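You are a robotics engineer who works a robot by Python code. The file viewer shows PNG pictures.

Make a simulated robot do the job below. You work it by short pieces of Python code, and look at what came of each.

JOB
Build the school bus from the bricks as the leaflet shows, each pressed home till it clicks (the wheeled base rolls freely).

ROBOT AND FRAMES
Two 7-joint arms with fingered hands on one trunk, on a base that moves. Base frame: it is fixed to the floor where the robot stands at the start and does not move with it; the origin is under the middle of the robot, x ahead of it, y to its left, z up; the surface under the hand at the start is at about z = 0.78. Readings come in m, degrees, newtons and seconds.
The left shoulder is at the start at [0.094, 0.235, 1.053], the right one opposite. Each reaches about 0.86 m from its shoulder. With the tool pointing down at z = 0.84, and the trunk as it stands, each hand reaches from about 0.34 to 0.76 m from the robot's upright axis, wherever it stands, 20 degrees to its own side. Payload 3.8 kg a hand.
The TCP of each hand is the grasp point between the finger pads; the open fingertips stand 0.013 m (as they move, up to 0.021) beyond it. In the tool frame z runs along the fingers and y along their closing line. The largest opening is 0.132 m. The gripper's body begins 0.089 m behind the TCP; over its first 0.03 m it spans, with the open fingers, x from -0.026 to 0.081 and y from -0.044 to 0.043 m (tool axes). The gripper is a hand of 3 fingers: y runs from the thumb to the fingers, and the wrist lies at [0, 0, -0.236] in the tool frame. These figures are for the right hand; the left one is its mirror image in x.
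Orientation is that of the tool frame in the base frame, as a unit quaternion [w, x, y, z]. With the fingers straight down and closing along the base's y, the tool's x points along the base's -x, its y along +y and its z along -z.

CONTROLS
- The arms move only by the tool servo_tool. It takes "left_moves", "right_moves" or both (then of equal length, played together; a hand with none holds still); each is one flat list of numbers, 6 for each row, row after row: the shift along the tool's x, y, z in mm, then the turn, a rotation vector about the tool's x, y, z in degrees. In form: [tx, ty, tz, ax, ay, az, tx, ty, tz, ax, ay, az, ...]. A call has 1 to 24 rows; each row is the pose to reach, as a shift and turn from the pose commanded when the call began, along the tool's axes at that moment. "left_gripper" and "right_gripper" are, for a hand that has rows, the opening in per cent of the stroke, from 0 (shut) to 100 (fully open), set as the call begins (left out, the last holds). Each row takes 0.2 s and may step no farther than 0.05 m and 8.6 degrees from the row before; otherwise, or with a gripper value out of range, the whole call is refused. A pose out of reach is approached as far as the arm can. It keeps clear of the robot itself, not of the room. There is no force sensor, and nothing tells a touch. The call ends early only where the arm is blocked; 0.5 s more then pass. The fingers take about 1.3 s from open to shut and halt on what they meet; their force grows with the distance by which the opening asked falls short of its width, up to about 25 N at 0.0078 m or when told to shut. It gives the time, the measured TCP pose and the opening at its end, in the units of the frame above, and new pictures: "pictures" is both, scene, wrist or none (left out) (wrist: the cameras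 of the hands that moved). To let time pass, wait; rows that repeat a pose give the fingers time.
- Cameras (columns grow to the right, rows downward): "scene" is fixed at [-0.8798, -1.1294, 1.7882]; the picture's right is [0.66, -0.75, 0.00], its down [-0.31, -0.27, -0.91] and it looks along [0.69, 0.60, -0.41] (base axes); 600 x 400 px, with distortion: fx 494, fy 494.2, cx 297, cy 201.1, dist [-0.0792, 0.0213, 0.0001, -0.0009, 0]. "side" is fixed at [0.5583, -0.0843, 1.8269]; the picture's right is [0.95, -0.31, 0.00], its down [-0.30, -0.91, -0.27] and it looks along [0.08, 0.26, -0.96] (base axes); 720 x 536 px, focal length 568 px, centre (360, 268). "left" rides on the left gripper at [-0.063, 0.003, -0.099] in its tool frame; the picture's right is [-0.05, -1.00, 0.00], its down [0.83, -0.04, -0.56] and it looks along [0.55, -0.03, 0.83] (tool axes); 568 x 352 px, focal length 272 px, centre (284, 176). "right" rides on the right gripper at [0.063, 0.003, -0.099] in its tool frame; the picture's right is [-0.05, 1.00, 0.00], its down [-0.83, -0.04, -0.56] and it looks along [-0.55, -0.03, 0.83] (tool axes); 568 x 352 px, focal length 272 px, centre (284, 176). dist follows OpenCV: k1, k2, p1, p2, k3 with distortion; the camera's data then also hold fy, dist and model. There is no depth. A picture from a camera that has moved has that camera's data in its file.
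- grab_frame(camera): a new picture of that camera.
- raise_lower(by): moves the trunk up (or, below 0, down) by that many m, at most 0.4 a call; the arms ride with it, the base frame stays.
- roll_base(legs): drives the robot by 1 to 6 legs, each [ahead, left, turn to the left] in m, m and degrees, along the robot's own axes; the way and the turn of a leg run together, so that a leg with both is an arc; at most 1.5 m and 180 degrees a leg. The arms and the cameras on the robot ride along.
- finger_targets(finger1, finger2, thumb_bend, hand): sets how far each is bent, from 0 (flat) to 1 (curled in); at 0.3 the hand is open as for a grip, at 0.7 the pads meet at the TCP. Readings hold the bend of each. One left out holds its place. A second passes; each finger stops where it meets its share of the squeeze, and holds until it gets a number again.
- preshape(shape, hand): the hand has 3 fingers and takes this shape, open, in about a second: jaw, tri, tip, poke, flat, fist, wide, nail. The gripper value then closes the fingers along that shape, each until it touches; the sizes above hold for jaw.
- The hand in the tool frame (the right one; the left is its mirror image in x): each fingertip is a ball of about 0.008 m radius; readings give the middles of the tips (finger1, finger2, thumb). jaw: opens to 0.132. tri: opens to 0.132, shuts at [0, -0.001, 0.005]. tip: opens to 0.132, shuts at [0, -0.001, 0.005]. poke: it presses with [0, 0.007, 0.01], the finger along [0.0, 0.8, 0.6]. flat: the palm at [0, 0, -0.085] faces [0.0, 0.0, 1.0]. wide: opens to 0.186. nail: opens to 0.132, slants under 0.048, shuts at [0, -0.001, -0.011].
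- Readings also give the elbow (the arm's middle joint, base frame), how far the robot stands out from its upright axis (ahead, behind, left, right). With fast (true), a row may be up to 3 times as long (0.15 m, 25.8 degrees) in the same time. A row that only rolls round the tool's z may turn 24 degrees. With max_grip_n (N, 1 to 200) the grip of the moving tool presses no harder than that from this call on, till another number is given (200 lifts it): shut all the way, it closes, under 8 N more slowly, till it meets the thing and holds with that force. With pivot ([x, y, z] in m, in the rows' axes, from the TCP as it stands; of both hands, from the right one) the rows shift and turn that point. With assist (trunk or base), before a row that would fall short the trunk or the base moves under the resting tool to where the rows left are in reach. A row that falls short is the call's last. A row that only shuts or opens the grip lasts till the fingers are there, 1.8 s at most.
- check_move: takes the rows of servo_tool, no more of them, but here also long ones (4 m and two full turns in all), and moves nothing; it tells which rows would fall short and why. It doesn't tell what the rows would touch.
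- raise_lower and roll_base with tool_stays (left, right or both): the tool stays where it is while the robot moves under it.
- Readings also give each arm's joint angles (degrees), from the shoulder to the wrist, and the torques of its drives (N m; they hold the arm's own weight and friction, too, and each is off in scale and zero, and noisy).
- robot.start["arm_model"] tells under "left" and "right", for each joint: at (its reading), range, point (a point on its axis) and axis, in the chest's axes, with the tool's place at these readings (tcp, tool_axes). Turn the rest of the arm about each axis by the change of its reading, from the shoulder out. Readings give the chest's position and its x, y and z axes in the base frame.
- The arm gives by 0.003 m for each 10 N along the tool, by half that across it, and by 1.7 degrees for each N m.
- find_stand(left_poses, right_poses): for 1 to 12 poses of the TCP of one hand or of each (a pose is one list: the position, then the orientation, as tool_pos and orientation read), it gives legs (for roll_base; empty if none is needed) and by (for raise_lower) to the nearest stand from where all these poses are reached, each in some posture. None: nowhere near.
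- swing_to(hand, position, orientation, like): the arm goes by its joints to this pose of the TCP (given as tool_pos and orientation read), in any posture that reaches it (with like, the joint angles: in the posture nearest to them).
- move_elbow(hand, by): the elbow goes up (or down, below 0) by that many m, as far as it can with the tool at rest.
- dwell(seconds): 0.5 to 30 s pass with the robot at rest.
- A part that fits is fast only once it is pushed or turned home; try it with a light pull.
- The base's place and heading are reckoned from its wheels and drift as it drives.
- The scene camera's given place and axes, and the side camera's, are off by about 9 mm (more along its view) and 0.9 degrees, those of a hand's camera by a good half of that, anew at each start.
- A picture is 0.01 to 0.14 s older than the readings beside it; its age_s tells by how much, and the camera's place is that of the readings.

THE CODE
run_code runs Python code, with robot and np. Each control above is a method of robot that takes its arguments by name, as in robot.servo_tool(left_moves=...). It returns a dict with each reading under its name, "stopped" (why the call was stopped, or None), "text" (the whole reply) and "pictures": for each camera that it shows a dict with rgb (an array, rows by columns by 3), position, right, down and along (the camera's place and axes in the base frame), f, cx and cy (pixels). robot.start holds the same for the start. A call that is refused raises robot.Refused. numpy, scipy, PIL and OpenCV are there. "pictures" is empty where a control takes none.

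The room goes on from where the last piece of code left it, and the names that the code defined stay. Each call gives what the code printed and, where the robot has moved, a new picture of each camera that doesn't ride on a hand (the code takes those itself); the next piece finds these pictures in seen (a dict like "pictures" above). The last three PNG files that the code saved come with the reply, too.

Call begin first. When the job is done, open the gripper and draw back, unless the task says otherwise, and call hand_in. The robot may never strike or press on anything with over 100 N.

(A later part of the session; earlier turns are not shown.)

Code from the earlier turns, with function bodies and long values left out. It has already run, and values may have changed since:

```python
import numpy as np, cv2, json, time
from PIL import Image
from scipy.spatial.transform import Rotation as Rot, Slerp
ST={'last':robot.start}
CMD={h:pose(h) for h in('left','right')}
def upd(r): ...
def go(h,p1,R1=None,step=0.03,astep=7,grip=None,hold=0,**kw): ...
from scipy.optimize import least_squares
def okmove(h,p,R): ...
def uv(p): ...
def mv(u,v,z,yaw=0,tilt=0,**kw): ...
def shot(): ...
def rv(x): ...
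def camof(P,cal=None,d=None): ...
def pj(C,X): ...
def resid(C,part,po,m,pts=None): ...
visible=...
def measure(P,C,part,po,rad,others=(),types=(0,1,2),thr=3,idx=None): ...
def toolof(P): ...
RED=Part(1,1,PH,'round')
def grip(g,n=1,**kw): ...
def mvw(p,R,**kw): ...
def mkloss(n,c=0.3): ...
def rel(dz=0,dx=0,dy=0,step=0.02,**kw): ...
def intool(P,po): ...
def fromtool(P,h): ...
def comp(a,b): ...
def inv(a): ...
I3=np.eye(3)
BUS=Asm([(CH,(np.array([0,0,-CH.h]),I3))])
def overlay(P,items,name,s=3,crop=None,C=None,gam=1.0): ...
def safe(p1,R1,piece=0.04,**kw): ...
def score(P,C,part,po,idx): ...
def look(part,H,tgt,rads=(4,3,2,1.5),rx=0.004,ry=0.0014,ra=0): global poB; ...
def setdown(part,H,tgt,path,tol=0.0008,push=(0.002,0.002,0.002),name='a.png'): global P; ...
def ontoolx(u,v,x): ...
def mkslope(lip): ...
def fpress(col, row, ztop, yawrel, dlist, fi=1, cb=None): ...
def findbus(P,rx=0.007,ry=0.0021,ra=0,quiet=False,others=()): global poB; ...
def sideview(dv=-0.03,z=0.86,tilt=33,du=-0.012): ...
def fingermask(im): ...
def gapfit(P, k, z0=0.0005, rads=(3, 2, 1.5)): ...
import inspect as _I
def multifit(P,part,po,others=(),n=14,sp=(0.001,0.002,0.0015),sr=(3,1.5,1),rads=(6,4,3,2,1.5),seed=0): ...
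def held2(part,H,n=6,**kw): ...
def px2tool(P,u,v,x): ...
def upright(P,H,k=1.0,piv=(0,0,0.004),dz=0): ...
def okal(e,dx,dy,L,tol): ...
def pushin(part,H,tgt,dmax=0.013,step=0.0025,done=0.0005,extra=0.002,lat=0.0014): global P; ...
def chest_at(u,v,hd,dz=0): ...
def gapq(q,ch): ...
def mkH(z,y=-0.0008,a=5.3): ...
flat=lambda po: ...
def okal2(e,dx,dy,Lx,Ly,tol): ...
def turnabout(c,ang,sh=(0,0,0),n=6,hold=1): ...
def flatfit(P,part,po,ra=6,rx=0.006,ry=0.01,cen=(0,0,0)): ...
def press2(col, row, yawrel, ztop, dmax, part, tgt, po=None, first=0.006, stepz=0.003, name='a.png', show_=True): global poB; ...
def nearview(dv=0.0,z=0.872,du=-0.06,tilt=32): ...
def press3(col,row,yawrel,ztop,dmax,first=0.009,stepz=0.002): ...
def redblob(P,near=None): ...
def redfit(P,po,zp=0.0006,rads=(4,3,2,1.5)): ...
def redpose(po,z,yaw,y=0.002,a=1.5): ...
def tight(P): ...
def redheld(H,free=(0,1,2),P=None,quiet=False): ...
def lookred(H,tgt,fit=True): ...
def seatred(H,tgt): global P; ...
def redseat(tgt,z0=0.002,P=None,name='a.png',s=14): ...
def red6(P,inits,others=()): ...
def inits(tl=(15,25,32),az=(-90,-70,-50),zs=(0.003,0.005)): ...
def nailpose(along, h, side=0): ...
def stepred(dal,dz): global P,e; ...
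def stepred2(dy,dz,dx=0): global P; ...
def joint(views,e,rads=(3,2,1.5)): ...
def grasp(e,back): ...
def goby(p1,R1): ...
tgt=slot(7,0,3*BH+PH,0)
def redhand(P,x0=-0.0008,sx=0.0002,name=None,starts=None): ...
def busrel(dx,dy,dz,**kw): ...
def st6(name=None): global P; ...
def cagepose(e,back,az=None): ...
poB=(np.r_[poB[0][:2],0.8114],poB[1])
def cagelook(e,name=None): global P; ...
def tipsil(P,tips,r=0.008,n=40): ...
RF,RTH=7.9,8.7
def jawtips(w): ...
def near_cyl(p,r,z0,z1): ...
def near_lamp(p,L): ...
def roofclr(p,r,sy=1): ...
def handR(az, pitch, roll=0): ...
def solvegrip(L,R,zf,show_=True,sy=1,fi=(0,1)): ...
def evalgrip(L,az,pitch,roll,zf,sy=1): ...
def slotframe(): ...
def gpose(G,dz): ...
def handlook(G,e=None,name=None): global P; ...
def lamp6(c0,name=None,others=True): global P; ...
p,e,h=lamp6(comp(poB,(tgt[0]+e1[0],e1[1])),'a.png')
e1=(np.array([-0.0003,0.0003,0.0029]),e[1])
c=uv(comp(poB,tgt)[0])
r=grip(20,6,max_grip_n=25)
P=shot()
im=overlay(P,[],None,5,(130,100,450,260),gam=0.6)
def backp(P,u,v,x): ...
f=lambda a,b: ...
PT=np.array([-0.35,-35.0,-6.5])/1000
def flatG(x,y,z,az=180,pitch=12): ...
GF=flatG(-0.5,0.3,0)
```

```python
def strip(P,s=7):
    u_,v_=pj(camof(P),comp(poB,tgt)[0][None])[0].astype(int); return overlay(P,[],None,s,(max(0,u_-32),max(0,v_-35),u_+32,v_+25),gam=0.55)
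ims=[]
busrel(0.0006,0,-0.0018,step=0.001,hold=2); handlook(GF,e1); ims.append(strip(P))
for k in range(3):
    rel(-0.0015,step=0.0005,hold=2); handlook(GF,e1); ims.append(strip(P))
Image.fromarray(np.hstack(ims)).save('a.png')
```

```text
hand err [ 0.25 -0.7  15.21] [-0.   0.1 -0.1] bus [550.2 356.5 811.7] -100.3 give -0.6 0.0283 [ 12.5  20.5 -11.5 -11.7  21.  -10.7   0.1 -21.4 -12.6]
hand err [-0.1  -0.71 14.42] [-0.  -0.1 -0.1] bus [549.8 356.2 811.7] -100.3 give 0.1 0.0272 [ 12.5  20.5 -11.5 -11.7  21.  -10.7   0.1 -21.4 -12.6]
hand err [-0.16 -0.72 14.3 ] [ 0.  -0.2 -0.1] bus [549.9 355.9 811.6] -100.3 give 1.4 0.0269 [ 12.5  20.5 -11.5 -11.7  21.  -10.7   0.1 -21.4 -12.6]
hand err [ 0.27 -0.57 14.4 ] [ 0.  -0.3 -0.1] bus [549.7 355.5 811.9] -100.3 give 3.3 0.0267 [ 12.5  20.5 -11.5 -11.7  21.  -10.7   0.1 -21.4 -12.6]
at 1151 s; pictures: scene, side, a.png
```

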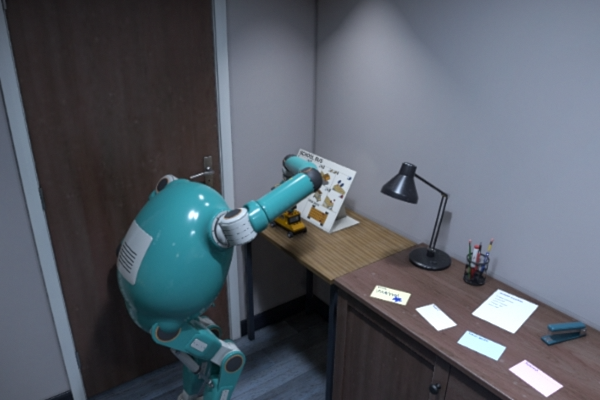

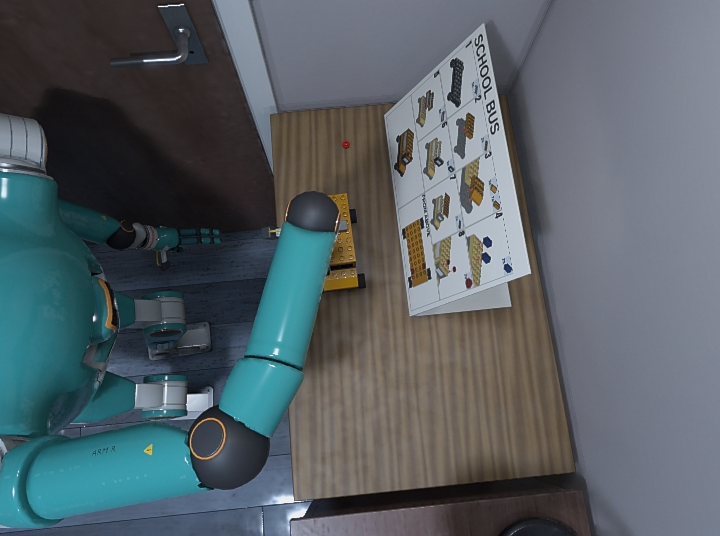

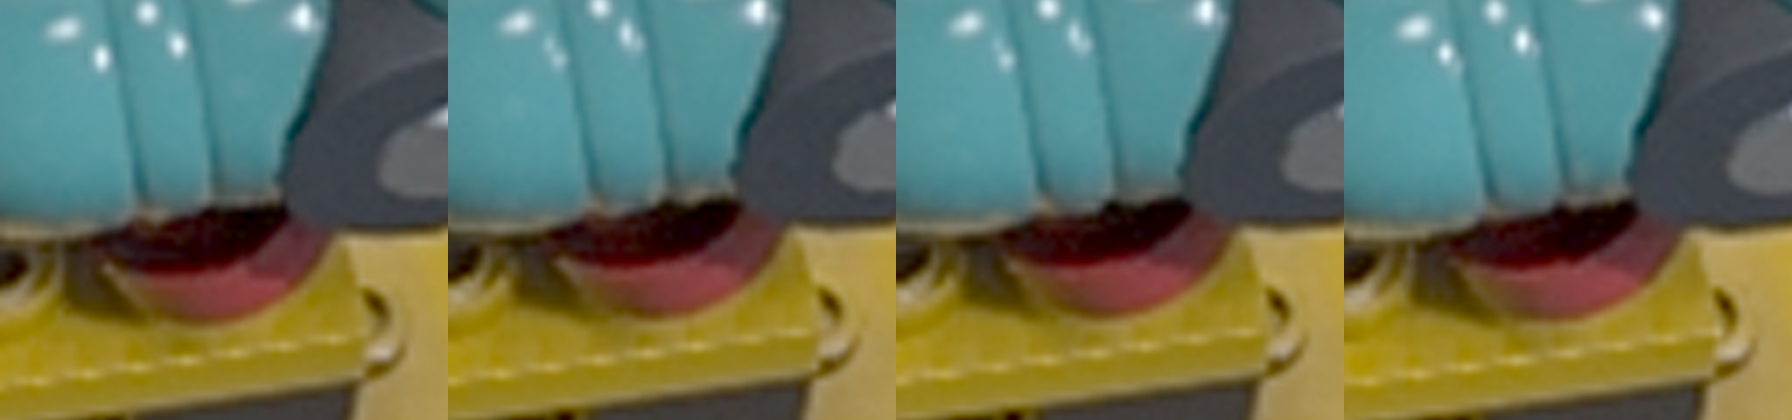

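```python
rel(0.006,step=0.002); rel(0.025,step=0.01)
upd(robot.preshape(shape='jaw',hand='right'))
r=grip(10,4,max_grip_n=3)
mvw(*gpose((np.array([0,0,0.017]),handR(197,0)),0.03),hold=1)
ims=[]
for b in (0.66,0.675,0.685,0.70):
    r=upd(robot.finger_targets(finger1=0.5,finger2=b,thumb_bend=b,hand='right')); print(b,r['right_bend'],r['right_width'],np.array(r['right_fingertips'])*1000)
    P=shot(); ims.append(overlay(P,[],None,5,(230,110,340,210),gam=0.6))
Image.fromarray(np.vstack([np.hstack(ims[:2]),np.hstack(ims[2:])])).save('a.png'); print(r['text'][:400])
p,e,h=lamp6(comp(poB,(tgt[0]+e1[0],e1[1])),'b.png')
```

```text
0.66 [0.64, 0.66, 0.67] 0.0199 [[ 12.3  17.3   4.6]
 [-12.2  14.1   5.2]
 [ -0.3 -15.8   4.1]]
0.675 [0.6, 0.67, 0.67] 0.0249 [[ 11.7  24.2   5.6]
 [-11.7  13.5   5.2]
 [ -0.6 -14.2   3.3]]
0.685 [0.54, 0.68, 0.68] 0.0329 [[ 12.   34.5   6.3]
 [-11.9  10.7   5.1]
 [ -0.2 -12.4   4.3]]
0.7 [0.51, 0.69, 0.7] 0.0357 [[ 11.9  39.7   6.1]
 [-12.5   9.4   4.7]
 [  0.   -9.3   3.3]]
time: 1162.8
left_tool_pos: [0.285, 0.4956, 0.3507]
left_orientation: [0.193, 0.732, 0.612, 0.227]
left_width: 0.1319
left_shape: jaw
left_bend: [0.3, 0.3, 0.3]
left_fingertips: [[-0.0128, 0.0736, 0.005], [0.0122, 0.0742, 0.0049], [0.0008, -0.0748, 0.0044]]
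left_joint angles: [-13.5, 12.9, -12.9, 83.7, -55.1, -14.6, 68.3]
left_joint torques: [-4.72, 1.56, 0.59, 3.4, -0.19, 0.23, -0.02]
left_elbow:
rel [-0.58  1.23  1.17] up [-0.379  0.113  0.918] tilt 23.3 (0.26, 65) 32.3
    in tool [-1.89 -0.3  44.55] [-0.212  0.329 -0.92 ] give -1.1 bus [549.9 355.1 812.1] 0.0357 [ 11.9  39.7   6.1 -12.5   9.4   4.7   0.   -9.3   3.3]
at 1163 s; pictures: scene, side, a.png, b.png
```

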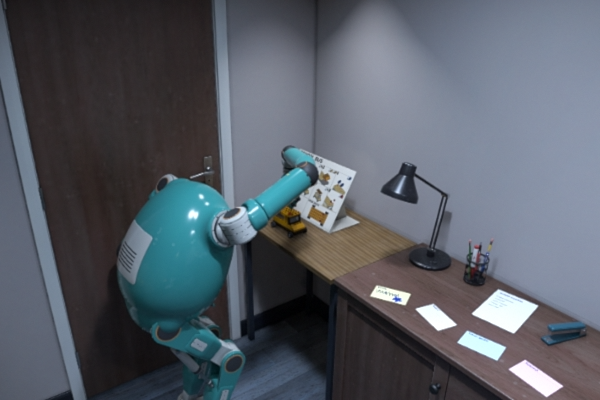

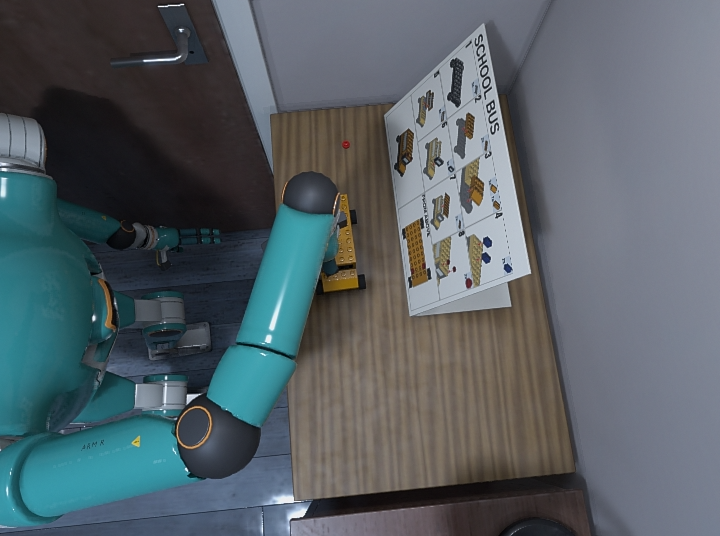

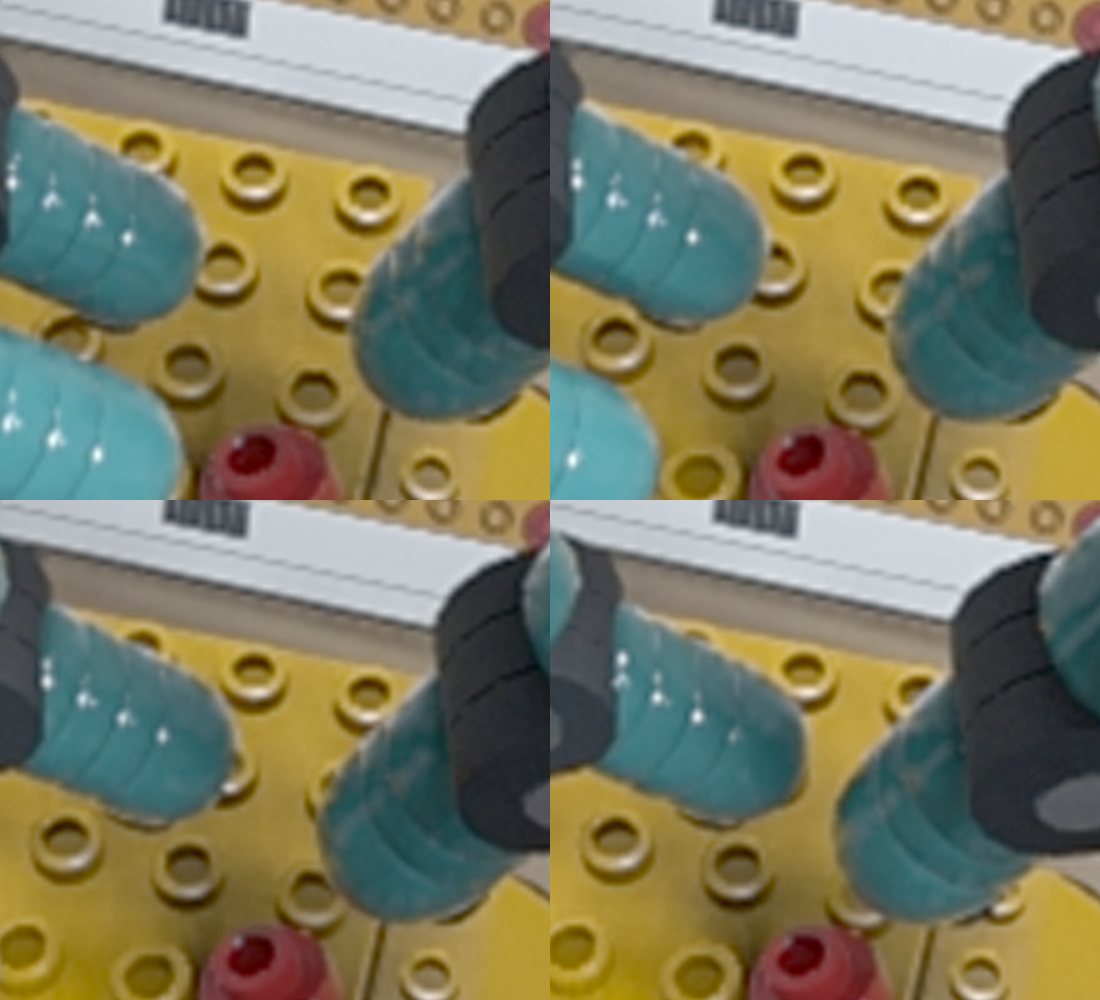

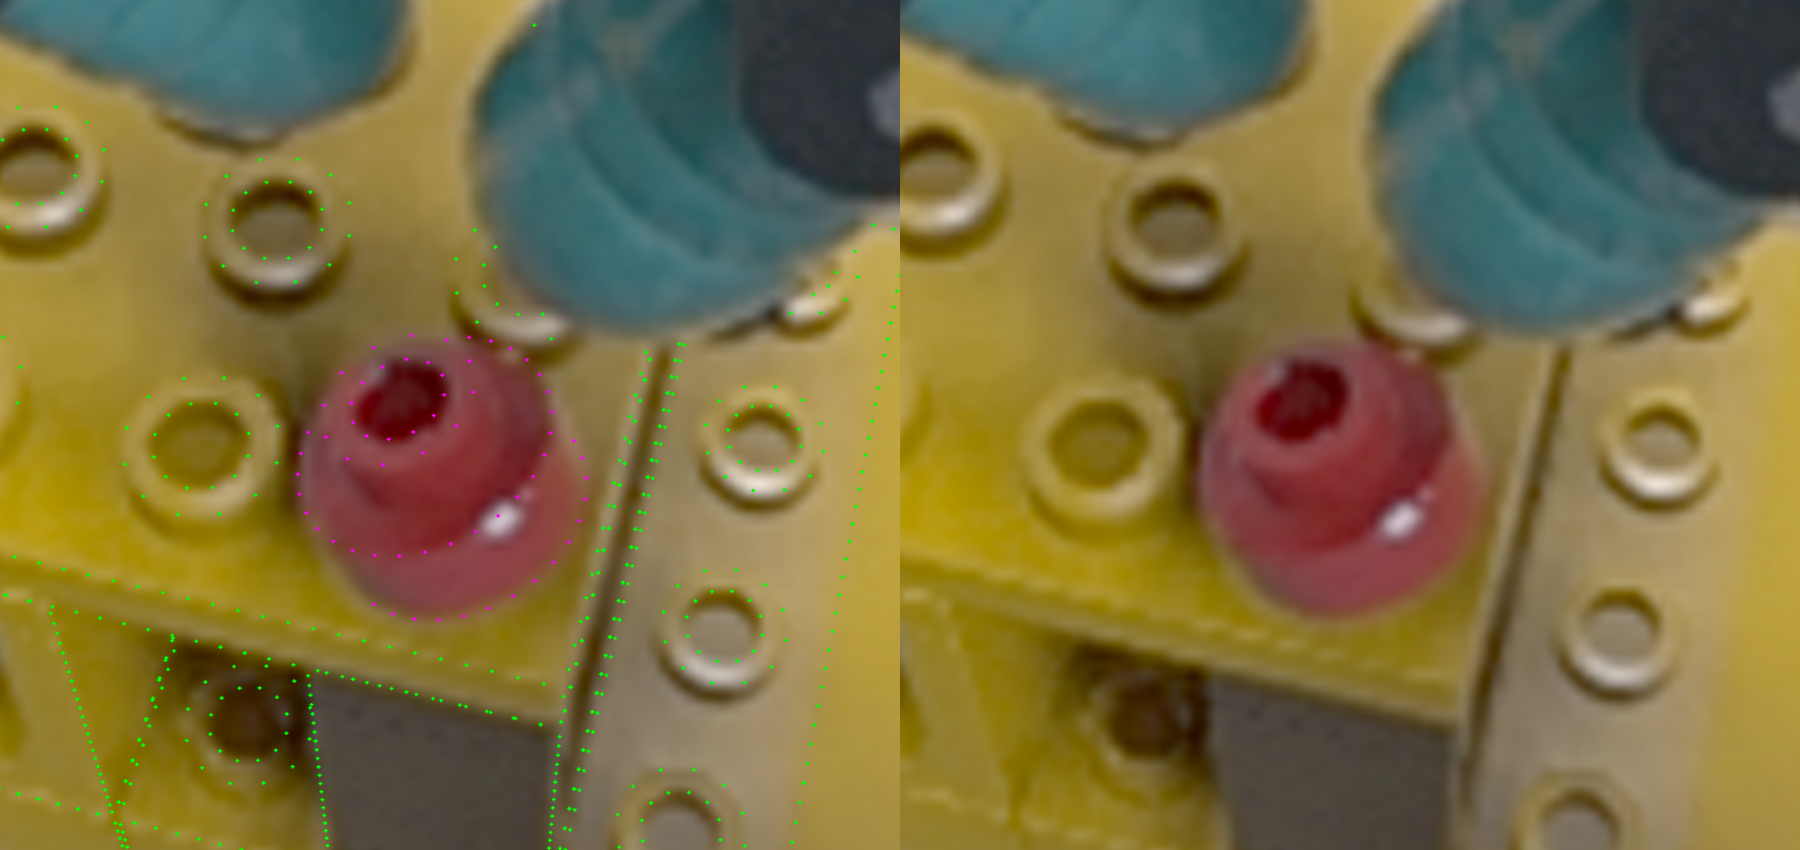

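```python
def tilted(pos,up):
    up=np.array([up[0],up[1],np.sqrt(1-up[0]**2-up[1]**2)]); a=np.cross([0,0,1],up); n=np.linalg.norm(a)
    return (np.array(pos)/1000,rv(a/n*np.arccos(up[2])) if n>1e-9 else I3)
e1=tilted((-0.55,0.35,2.95),(-0.365,0.11))
def fing(f1=None,f2=None,th=None,n=1):
    a={k:v for k,v in dict(finger1=f1,finger2=f2,thumb_bend=th).items() if v is not None}
    r=upd(robot.finger_targets(hand='right',**a))
    if n>1: r=upd(robot.dwell(seconds=n-1.0))
    print('bend',r['right_bend'],(np.array(r['right_fingertips'])*1000).ravel()); return r
fing(0.5,0.652,0.655,2)
hi=np.array([np.cos(np.radians(-16.8)),np.sin(np.radians(-16.8)),0]); lat=np.cross([0,0,1],hi)*0.17
R=handR(187.9,0); f2w=hi*-16.55+lat+[0,0,13.3]; G2=((f2w-R@np.array([-12.55,13.0,5.1]))/1000,R)
th=G2[0]*1000+R@np.array([-0.35,-13.5,4.2]); L=(e1[0]*1000,e1[1])
print(G2[0],th,np.linalg.norm(th-near_lamp(th,L))-RTH,np.linalg.norm(f2w-near_lamp(f2w,L))-RF,roofclr(f2w,RF))
mvw(*gpose(G2,0.016),hold=2); handlook(G2,e1)
goby(*gpose(G2,0.008)); handlook(G2,e1)
goby(*gpose(G2,0.003)); handlook(G2,e1,'a.png')
```

```text
bend [0.5, 0.67, 0.67] [ 12.1  40.5   5.4 -12.8  12.8   5.3   0.9 -14.4   3.9]
[-0.0012 -0.0057  0.0184] [12.1308 -3.4957 14.2   ] 0.03916794427322223 -0.05577884638204189 1.0068985359530682
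hand err [-0.98 -0.15 15.39] [-0.3 -0.1  0.2] bus [549.6 355.1 811.3] -100.3 give -1.3 0.0437 [ 12.1  40.5   5.4 -12.5  16.5   4.7   0.  -16.8   3.7]
hand err [0.89 0.44 8.59] [ 0.4 -0.  -0.2] bus [550.2 354.8 810.9] -100.4 give -1.1 0.0437 [ 12.1  40.5   5.4 -12.5  16.5   4.7   0.  -16.8   3.7]
hand err [ 0.32 -0.63  2.65] [-0.1  0.   0.2] bus [549.7 355.5 811.7] -100.5 give -0.6 0.0437 [ 12.1  40.5   5.4 -12.5  16.5   4.7   0.  -16.8   3.7]
at 1168 s; pictures: scene, side, a.png
```

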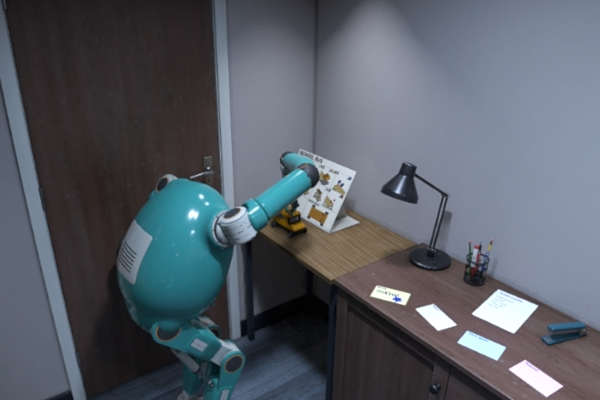

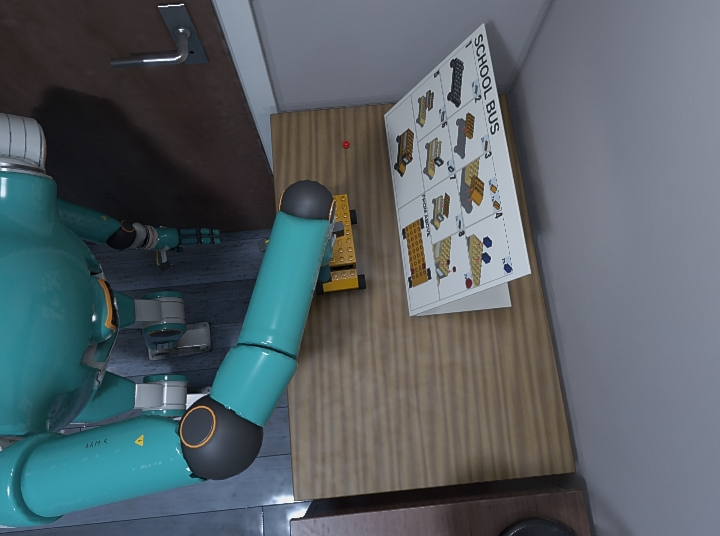

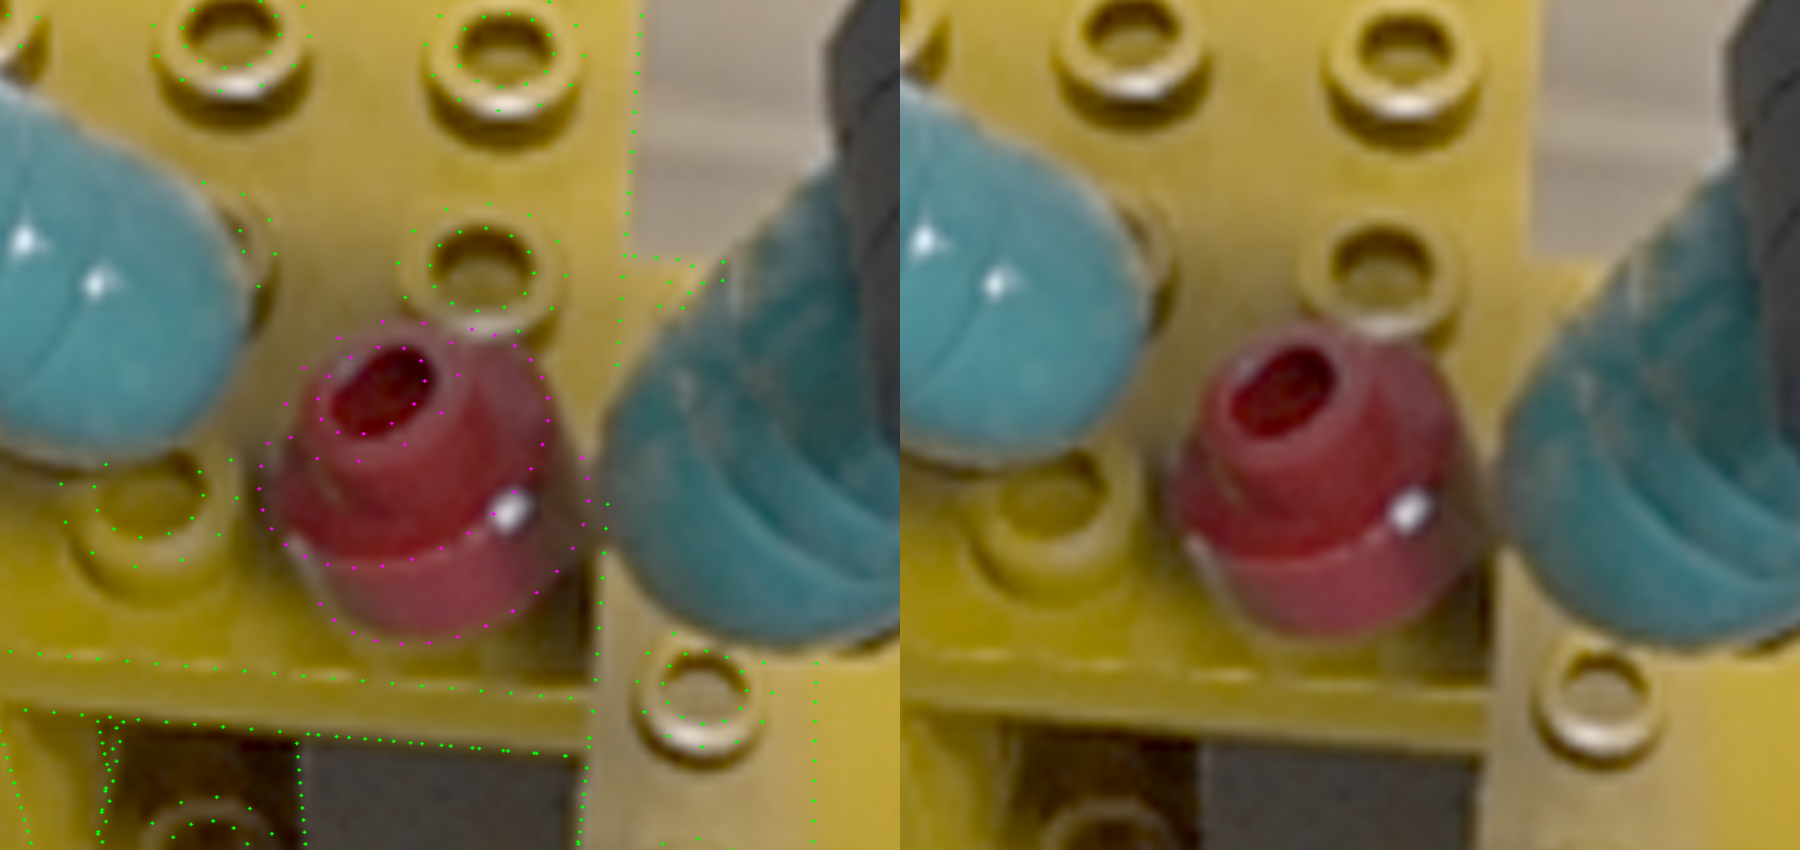

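```python
for k in range(4):
    goby(*gpose(G2,0.0)); d=handlook(G2,e1)
    if np.linalg.norm(d[:2])<0.9 and abs(d[2])<0.45: break
ims=[strip(P)]
fing(None,0.67,0.67); p,e,h=lamp6(comp(poB,(tgt[0]+e1[0],e1[1]))); ims.append(strip(P))
fing(None,0.70,0.70,2); p,e,h=lamp6(p,'b.png'); ims.append(strip(P))
Image.fromarray(np.hstack(ims)).save('a.png')
```

```text
hand err [ 0.58 -0.53  0.49] [0.  0.  0.2] bus [549.8 355.6 811.1] -100.3 give -0.6 0.0437 [ 12.1  40.5   5.4 -12.5  16.5   4.7   0.  -16.8   3.7]
hand err [0.24 0.59 0.18] [-0.   0.1 -0.3] bus [549.1 355.1 812. ] -100.3 give 0.5 0.0437 [ 12.1  40.5   5.4 -12.5  16.5   4.7   0.  -16.8   3.7]
bend [0.5, 0.66, 0.67] [ 12.1  40.5   5.4 -12.   14.7   4.7   0.1 -13.5   3.9]
rel [-2.52  1.38  2.92] up [-0.316  0.23   0.92 ] tilt 23.0 (0.25, 54) 23.8
    in tool [-6.46 -1.41 15.57] [-0.27   0.284 -0.92 ] give 0.4 bus [549.2 352.9 812. ] 0.0403 [ 12.1  40.5   5.4 -12.   14.7   4.7   0.1 -13.5   3.9]
bend [0.5, 0.66, 0.69] [ 12.1  40.5   5.4 -12.   14.7   4.7  -0.5 -10.4   4. ]
rel [-2.58  1.66  3.39] up [-0.339  0.186  0.922] tilt 22.7 (0.33, 37) 23.2
    in tool [-7.07  0.45 15.19] [-0.229  0.313 -0.922] give 0.5 bus [549.1 354.8 812. ] 0.0368 [ 12.1  40.5   5.4 -12.   14.7   4.7  -0.5 -10.4   4. ]
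at 1173 s; pictures: scene, side, b.png, a.png
```

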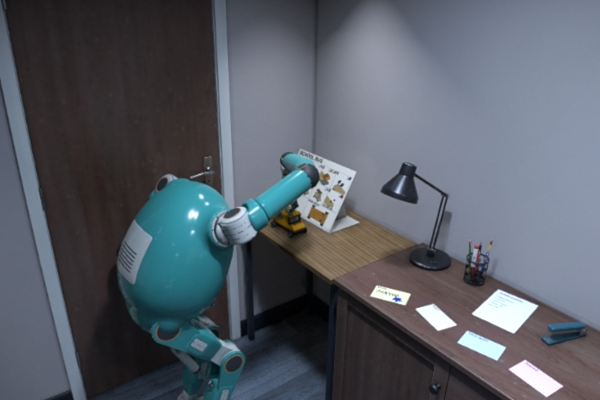

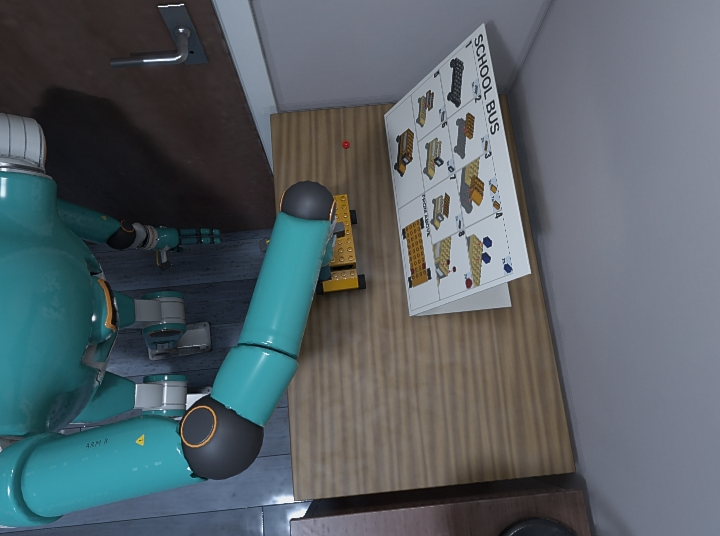

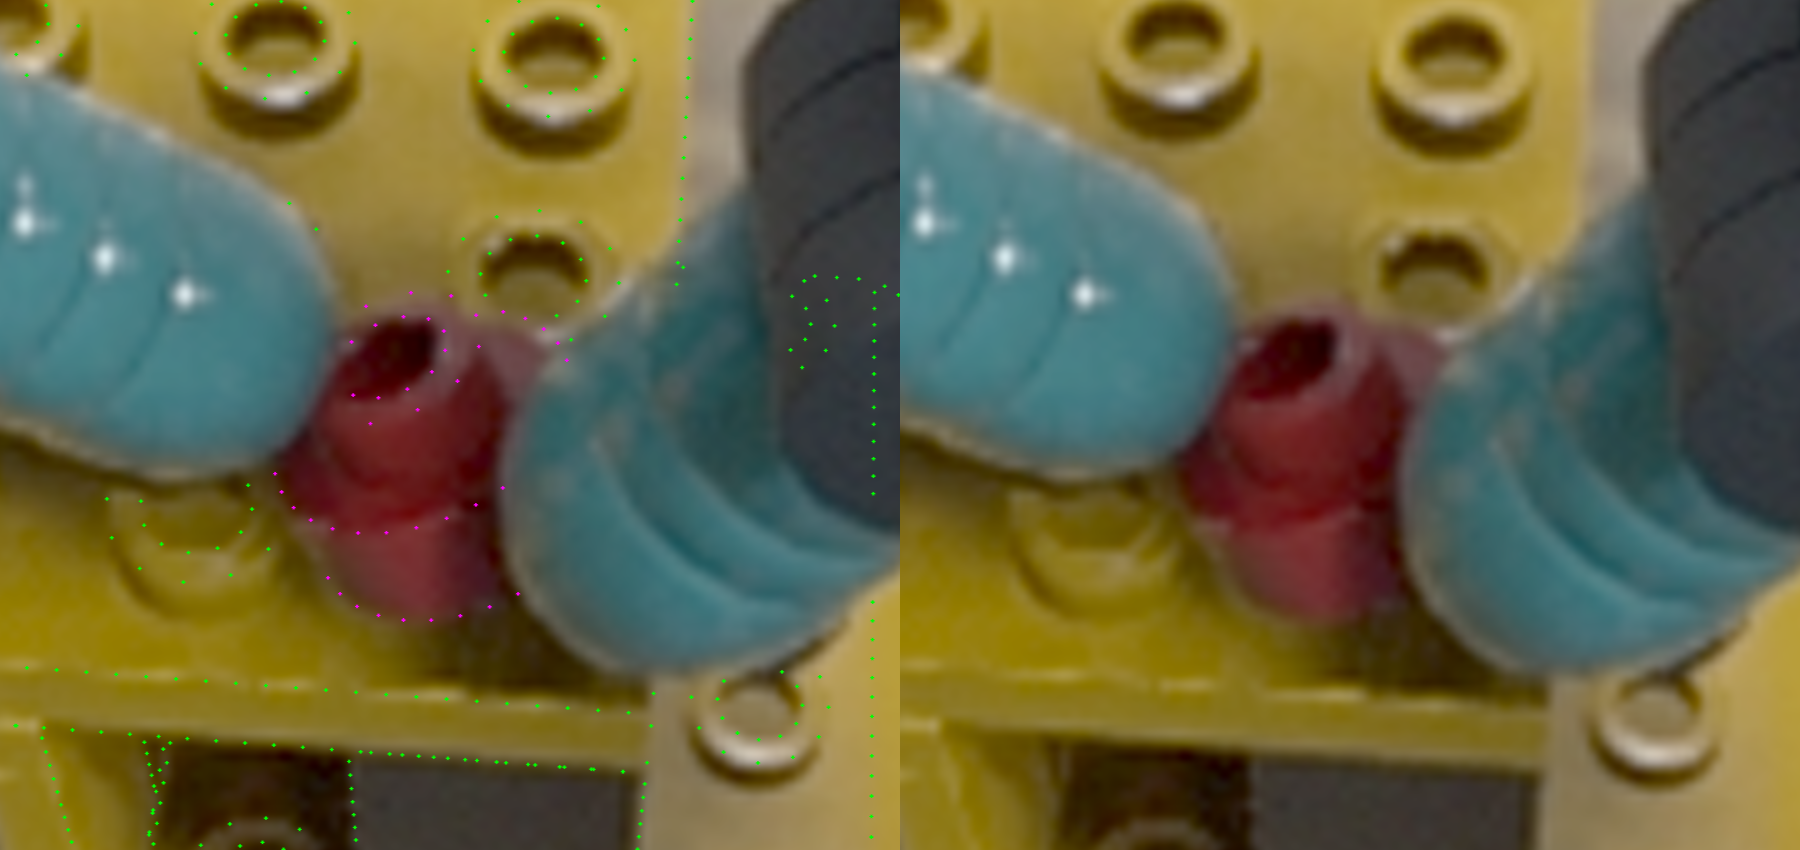

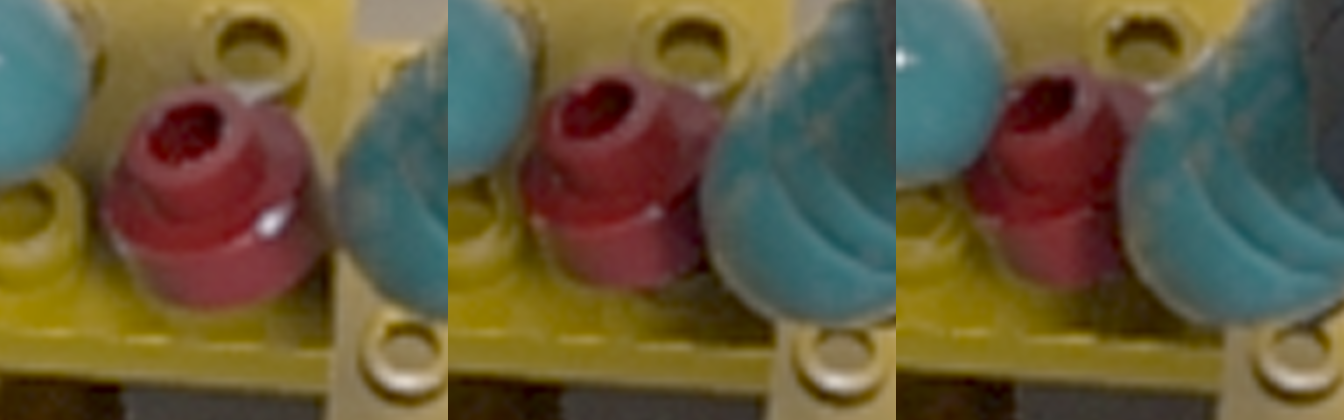

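```python
rel(0.001,step=0.0005,hold=2); p,e,h=lamp6(fromtool(shot(),h)); ims=[strip(P)]
rel(0.0015,step=0.0005,hold=2); p,e,h=lamp6(fromtool(shot(),h),'b.png'); ims.append(strip(P))
Image.fromarray(np.hstack(ims)).save('a.png')
```

```text
rel [-3.3   1.76  2.31] up [-0.306  0.233  0.923] tilt 22.6 (0.19, 41) 23.8
    in tool [-7.38  1.49 16.61] [-0.271  0.273 -0.923] give -0.1 bus [549.1 355.1 812. ] 0.0364 [ 12.1  40.5   5.4 -12.   14.7   4.7   0.4  -9.7   4.5]
rel [-3.57  2.86  3.08] up [-0.355  0.232  0.905] tilt 25.1 (0.24, 41) 21.7
    in tool [-7.97  1.11 17.34] [-0.276  0.321 -0.906] give -0.8 bus [549.9 355.8 811.4] 0.0368 [ 12.1  40.5   5.4 -12.   14.7   4.7   0.3  -9.8   3.7]
at 1176 s; pictures: scene, side, b.png, a.png
```

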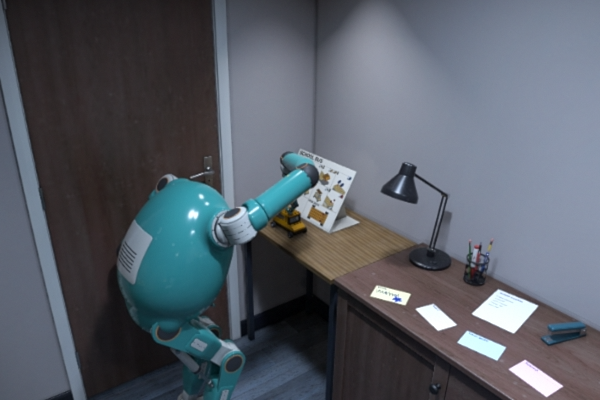

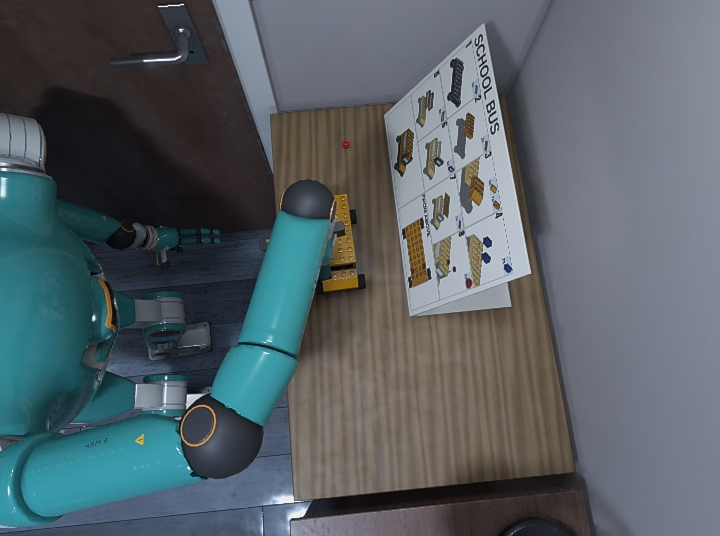

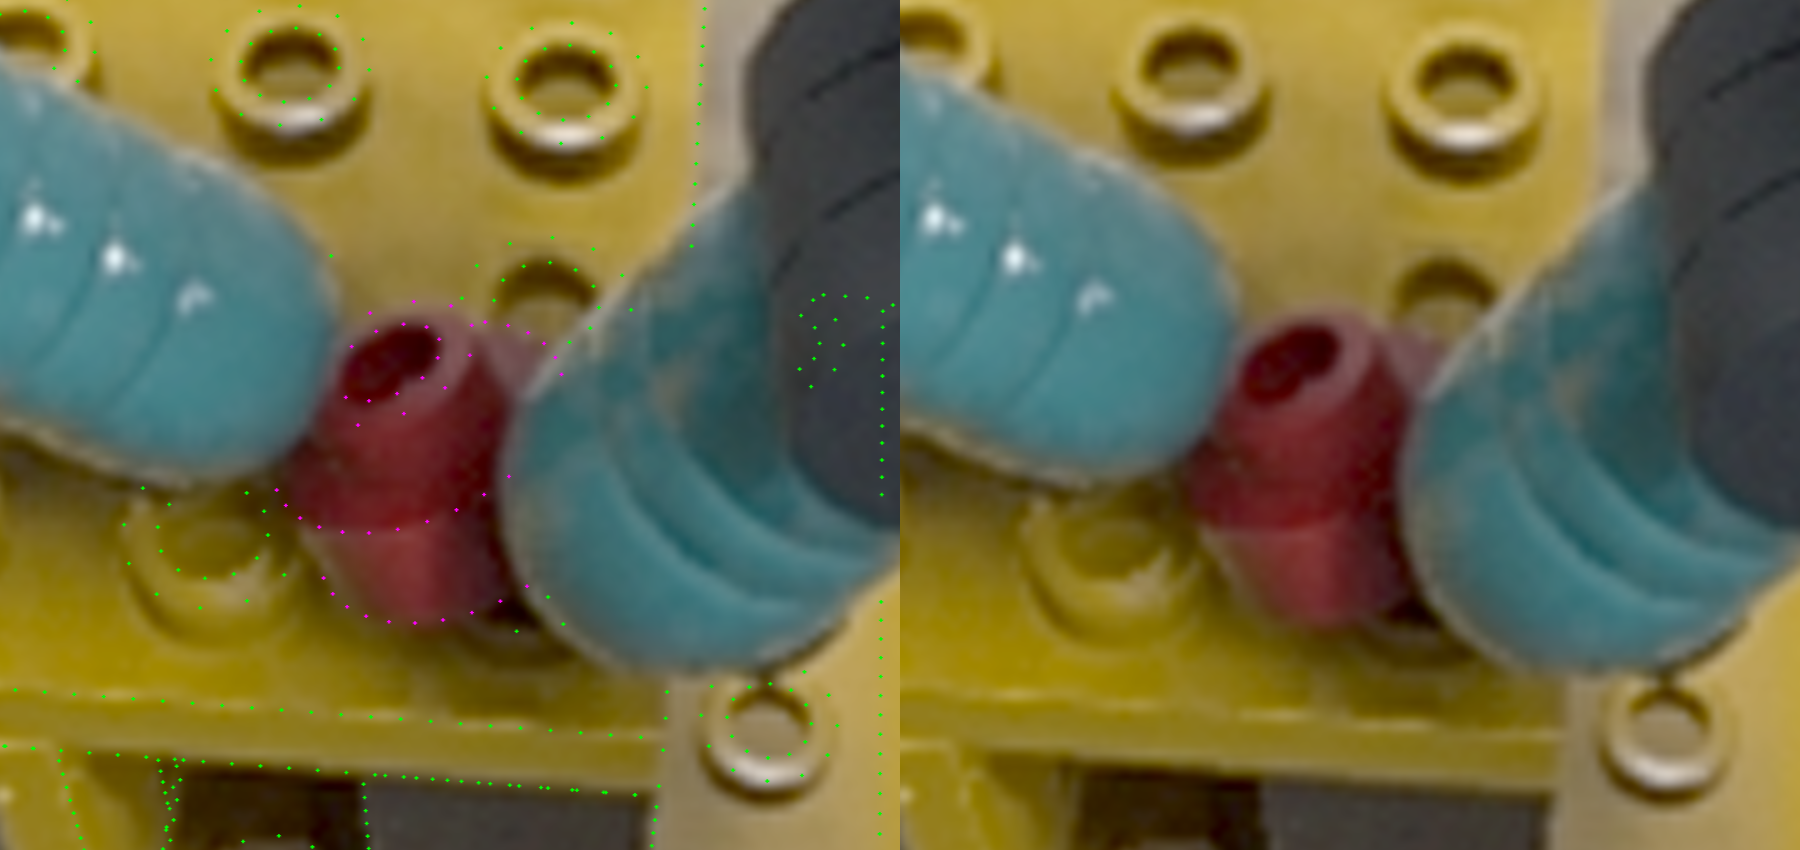

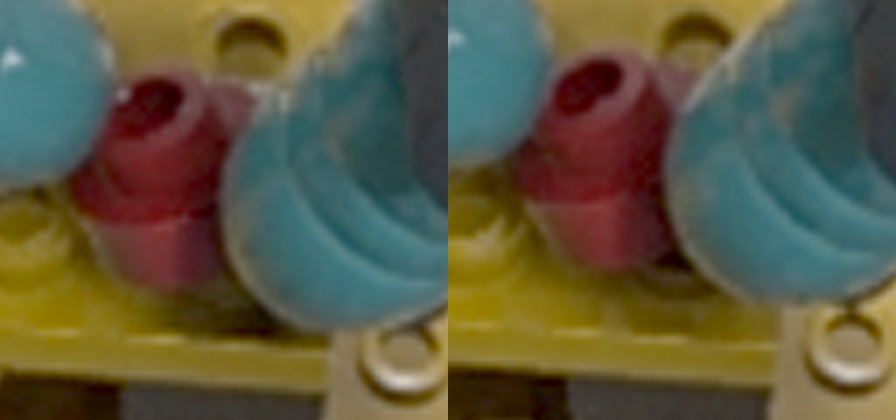

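```python
def inhand(H0,sz=0.0003,name=None,quiet=False,P_=None):
    P_=tight(P_ or shot()); C=camof(P_); best=None
    mk=lambda x:fromtool(P_,(H0[0]+x[:3],H0[1]@rv([x[3],x[4],0])))
    for st in [(0,0,0,0,0),(0.0007,0,0,0,0),(-0.0007,0,0,0,0),(0,0.0007,0,0,0),(0,-0.0007,0,0,0),(0,0,0,.08,0),(0,0,0,-.08,0),(0,0,0,0,.08),(0,0,0,0,-.08)]:
        x=np.array(st,float)
        try:
            for rad in (3,2,1.5):
                m=measure(P_,C,RED,mk(x),rad,[])
                x=least_squares(lambda x:np.r_[resid(C,RED,mk(x),m)*m['w'],0.3*x/[0.003,0.003,sz/4,0.25,0.25]],x,loss=mkloss(5),x_scale=[1e-3]*3+[1e-2]*2).x
        except Exception: continue
        s=score(P_,C,RED,mk(x),visible(P_,C,RED,mk(x)))
        if best is None or s>best[0]: best=(s,x,np.median(np.abs(resid(C,RED,mk(x),m))),len(m['w']))
    s,x,rs,n=best; H1=intool(P_,mk(x))
    if not quiet: print('   in hand',(H1[0]*1000).round(2),H1[1][:,2].round(3),round(rs,2),n,round(s,1),(np.array(ST['last']['right_fingertips'])*1000).ravel()[3:])
    return H1
def levelpose(H,dz,xy=(0,0)):
    # turn the hand the least so that the lamp stands upright, its bottom centre dz over the seat
    tp,tR=toolof(P); up=tR@H[1][:,2]; a=np.cross(up,[0,0,1]); n=np.linalg.norm(a); R1=rv(a/n*np.arctan2(n,up[2]))@tR
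    s=slotframe(); return s[0]+s[1]@np.array([xy[0],xy[1],dz])-R1@H[0],R1
def lamplook(H,name=None,fit=True):
    global P
    P=shot(); findbus(P,0.003,0.0014,quiet=True,others=[(RED,fromtool(P,H))]); m0=P['mask'].copy()
    H1=inhand(H,P_=P) if fit else H
    po=fromtool(P,H1); e=comp(inv(comp(poB,(tgt[0],I3))),po)
    print('lamp err',(e[0]*1000).round(2),'up',e[1][:2,2].round(3),'bus',(uv(poB[0])*1000).round(1),'give %.1f'%((toolof(P)[0][2]-CMD['right'][0][2]-(poB[0][2]-0.8118))*1000))
    if name:
        u_,v_=pj(camof(P),po[0][None])[0].astype(int); cr=(max(0,u_-45),max(0,v_-50),u_+45,v_+35)
        Image.fromarray(np.hstack([overlay(P,[(RED,po),(BUS,poB)],None,10,cr,gam=0.55),overlay(P,[],None,10,cr,gam=0.55)])).save(name)
    return H1,e
H=(np.array([-0.0073,0.0005,0.0156]),h[1])
rel(0.004,step=0.002,hold=1); H,e=lamplook(H)
p1,R1=levelpose(H,0.010); print(okmove('right',p1,R1),okmove('right',*levelpose(H,-0.004)),R1.round(2))
# turn about the lamp, in three parts
tp,tR=toolof(P); l0=fromtool(P,H)[0]; l1=p1+R1@H[0]; w=Rot.from_matrix(R1@tR.T).as_rotvec(); pc,Rc=CMD['right']
for f_ in (1/3,2/3,1):
    Rk=rv(w*f_)@tR; pk=l0+(l1-l0)*f_-Rk@H[0]; go('right',pc+(pk-tp),rv(w*f_)@Rc,step=0.004,astep=4,hold=(2 if f_==1 else 0))
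H,e=lamplook(H,'a.png')
```

```text
in hand [-7.    0.82 15.6 ] [-0.276  0.334 -0.901] 0.24 43 25.5 [-12.   14.7   4.7   0.3  -9.8   3.7]
lamp err [-3.27  0.68  9.41] up [-0.368  0.23 ] bus [549.5 355.1 811.3] give 0.2
True True [[-0.96 -0.    0.29]
 [ 0.09  0.94  0.32]
 [-0.28  0.33 -0.9 ]]
   in hand [-7.16 -0.14 15.6 ] [-0.228  0.381 -0.896] 0.33 46 30.7 [-12.   14.7   4.7   0.3  -9.8   3.7]
lamp err [0.91 1.46 8.97] up [-0.034 -0.058] bus [549.9 355.1 812.1] give -0.6
at 1179 s; pictures: scene, side, a.png
```

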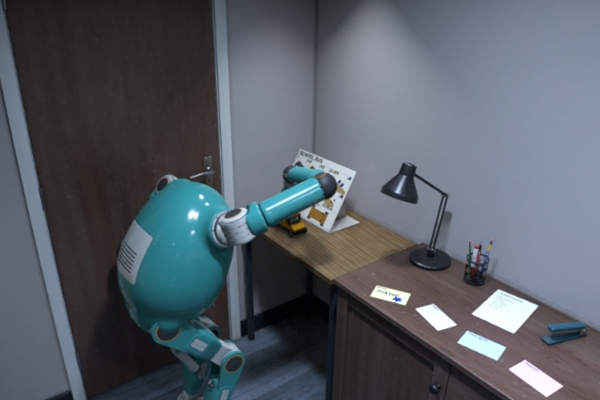

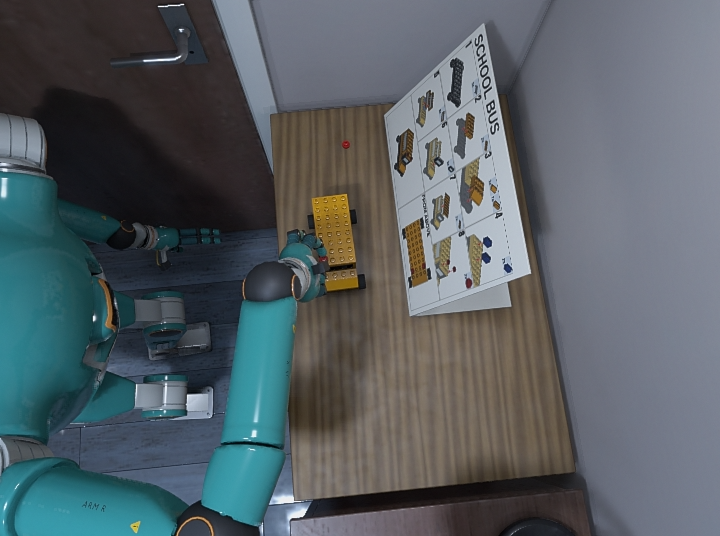

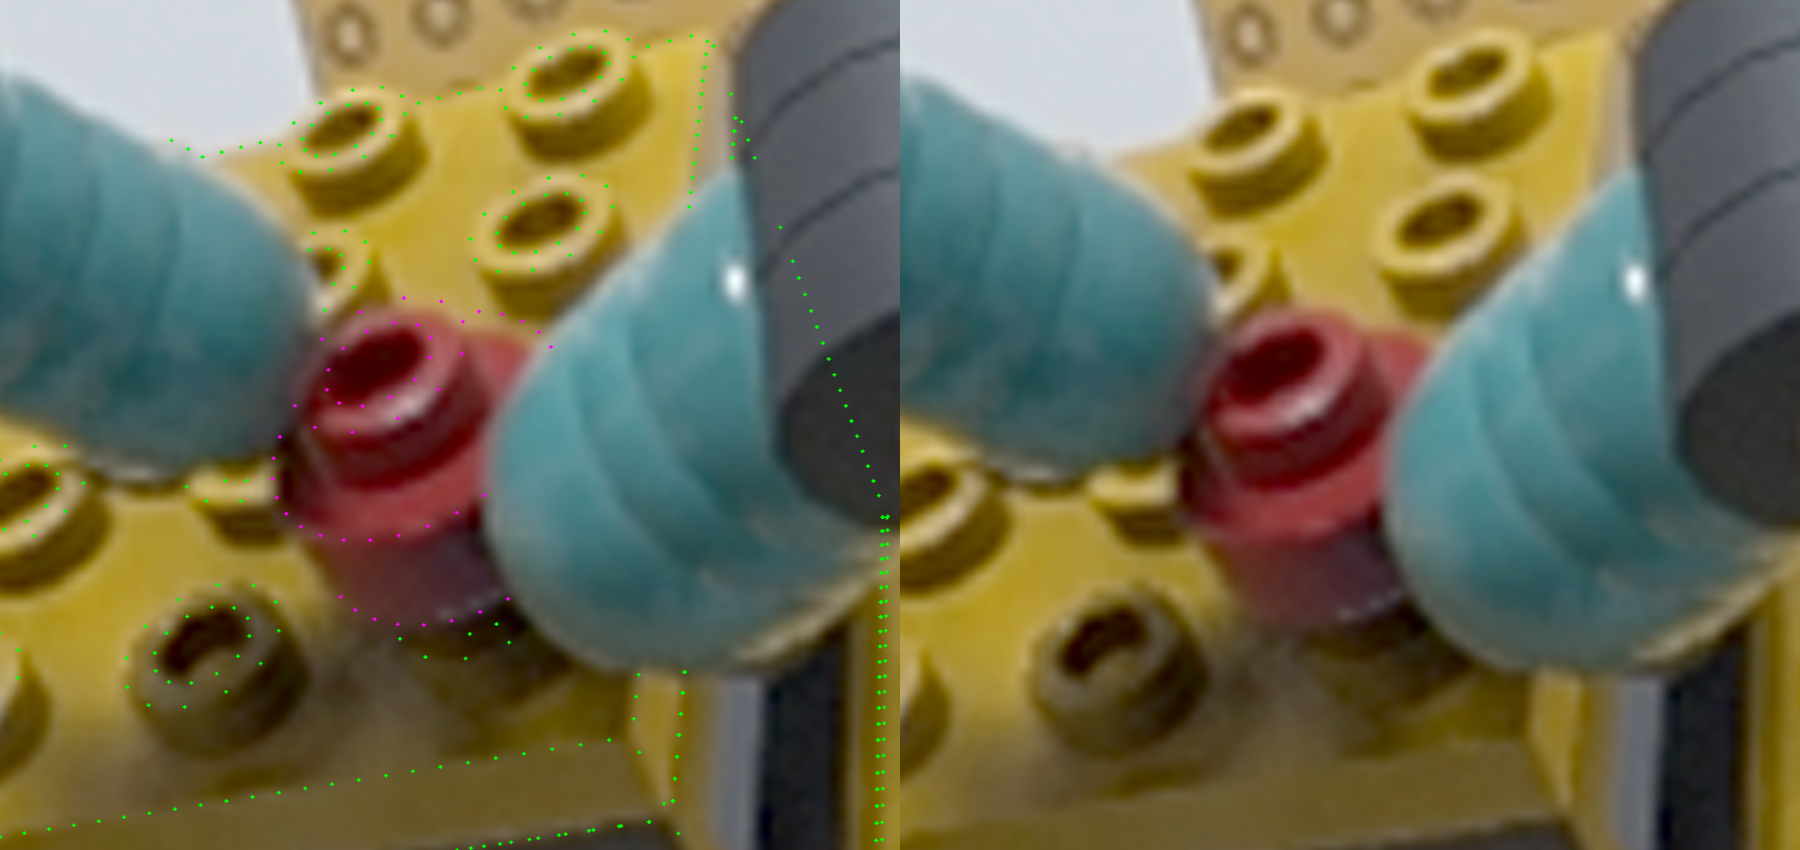

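```python
def shiftto(e,dz,k=1.0,**kw):
    d=np.array([-e[0][0]*k,-e[0][1]*k,dz-e[0][2]]); return busrel(*d,step=0.002,hold=2,**kw)
goby(*levelpose(H,0.0075)); H,e=lamplook(H)
for k in range(5):
    shiftto(e,0.0058,0.8); H,e=lamplook(H,'a.png')
    if np.linalg.norm(e[0][:2])<0.0005: break
```

```text
in hand [-7.2  -0.16 15.6 ] [-0.213  0.413 -0.885] 0.29 47 30.4 [-12.   14.7   4.7   0.3  -9.8   3.7]
lamp err [0.31 0.08 8.41] up [-0.036 -0.021] bus [549.8 354.7 812. ] give 0.4
   in hand [-7.3  -0.13 15.6 ] [-0.207  0.402 -0.892] 0.33 46 30.4 [-12.   14.7   4.7   0.3  -9.8   3.7]
lamp err [-0.03 -0.37  5.47] up [-0.023 -0.028] bus [549.5 356.  811.9] give 0.0
at 1181 s; pictures: scene, side, a.png
```

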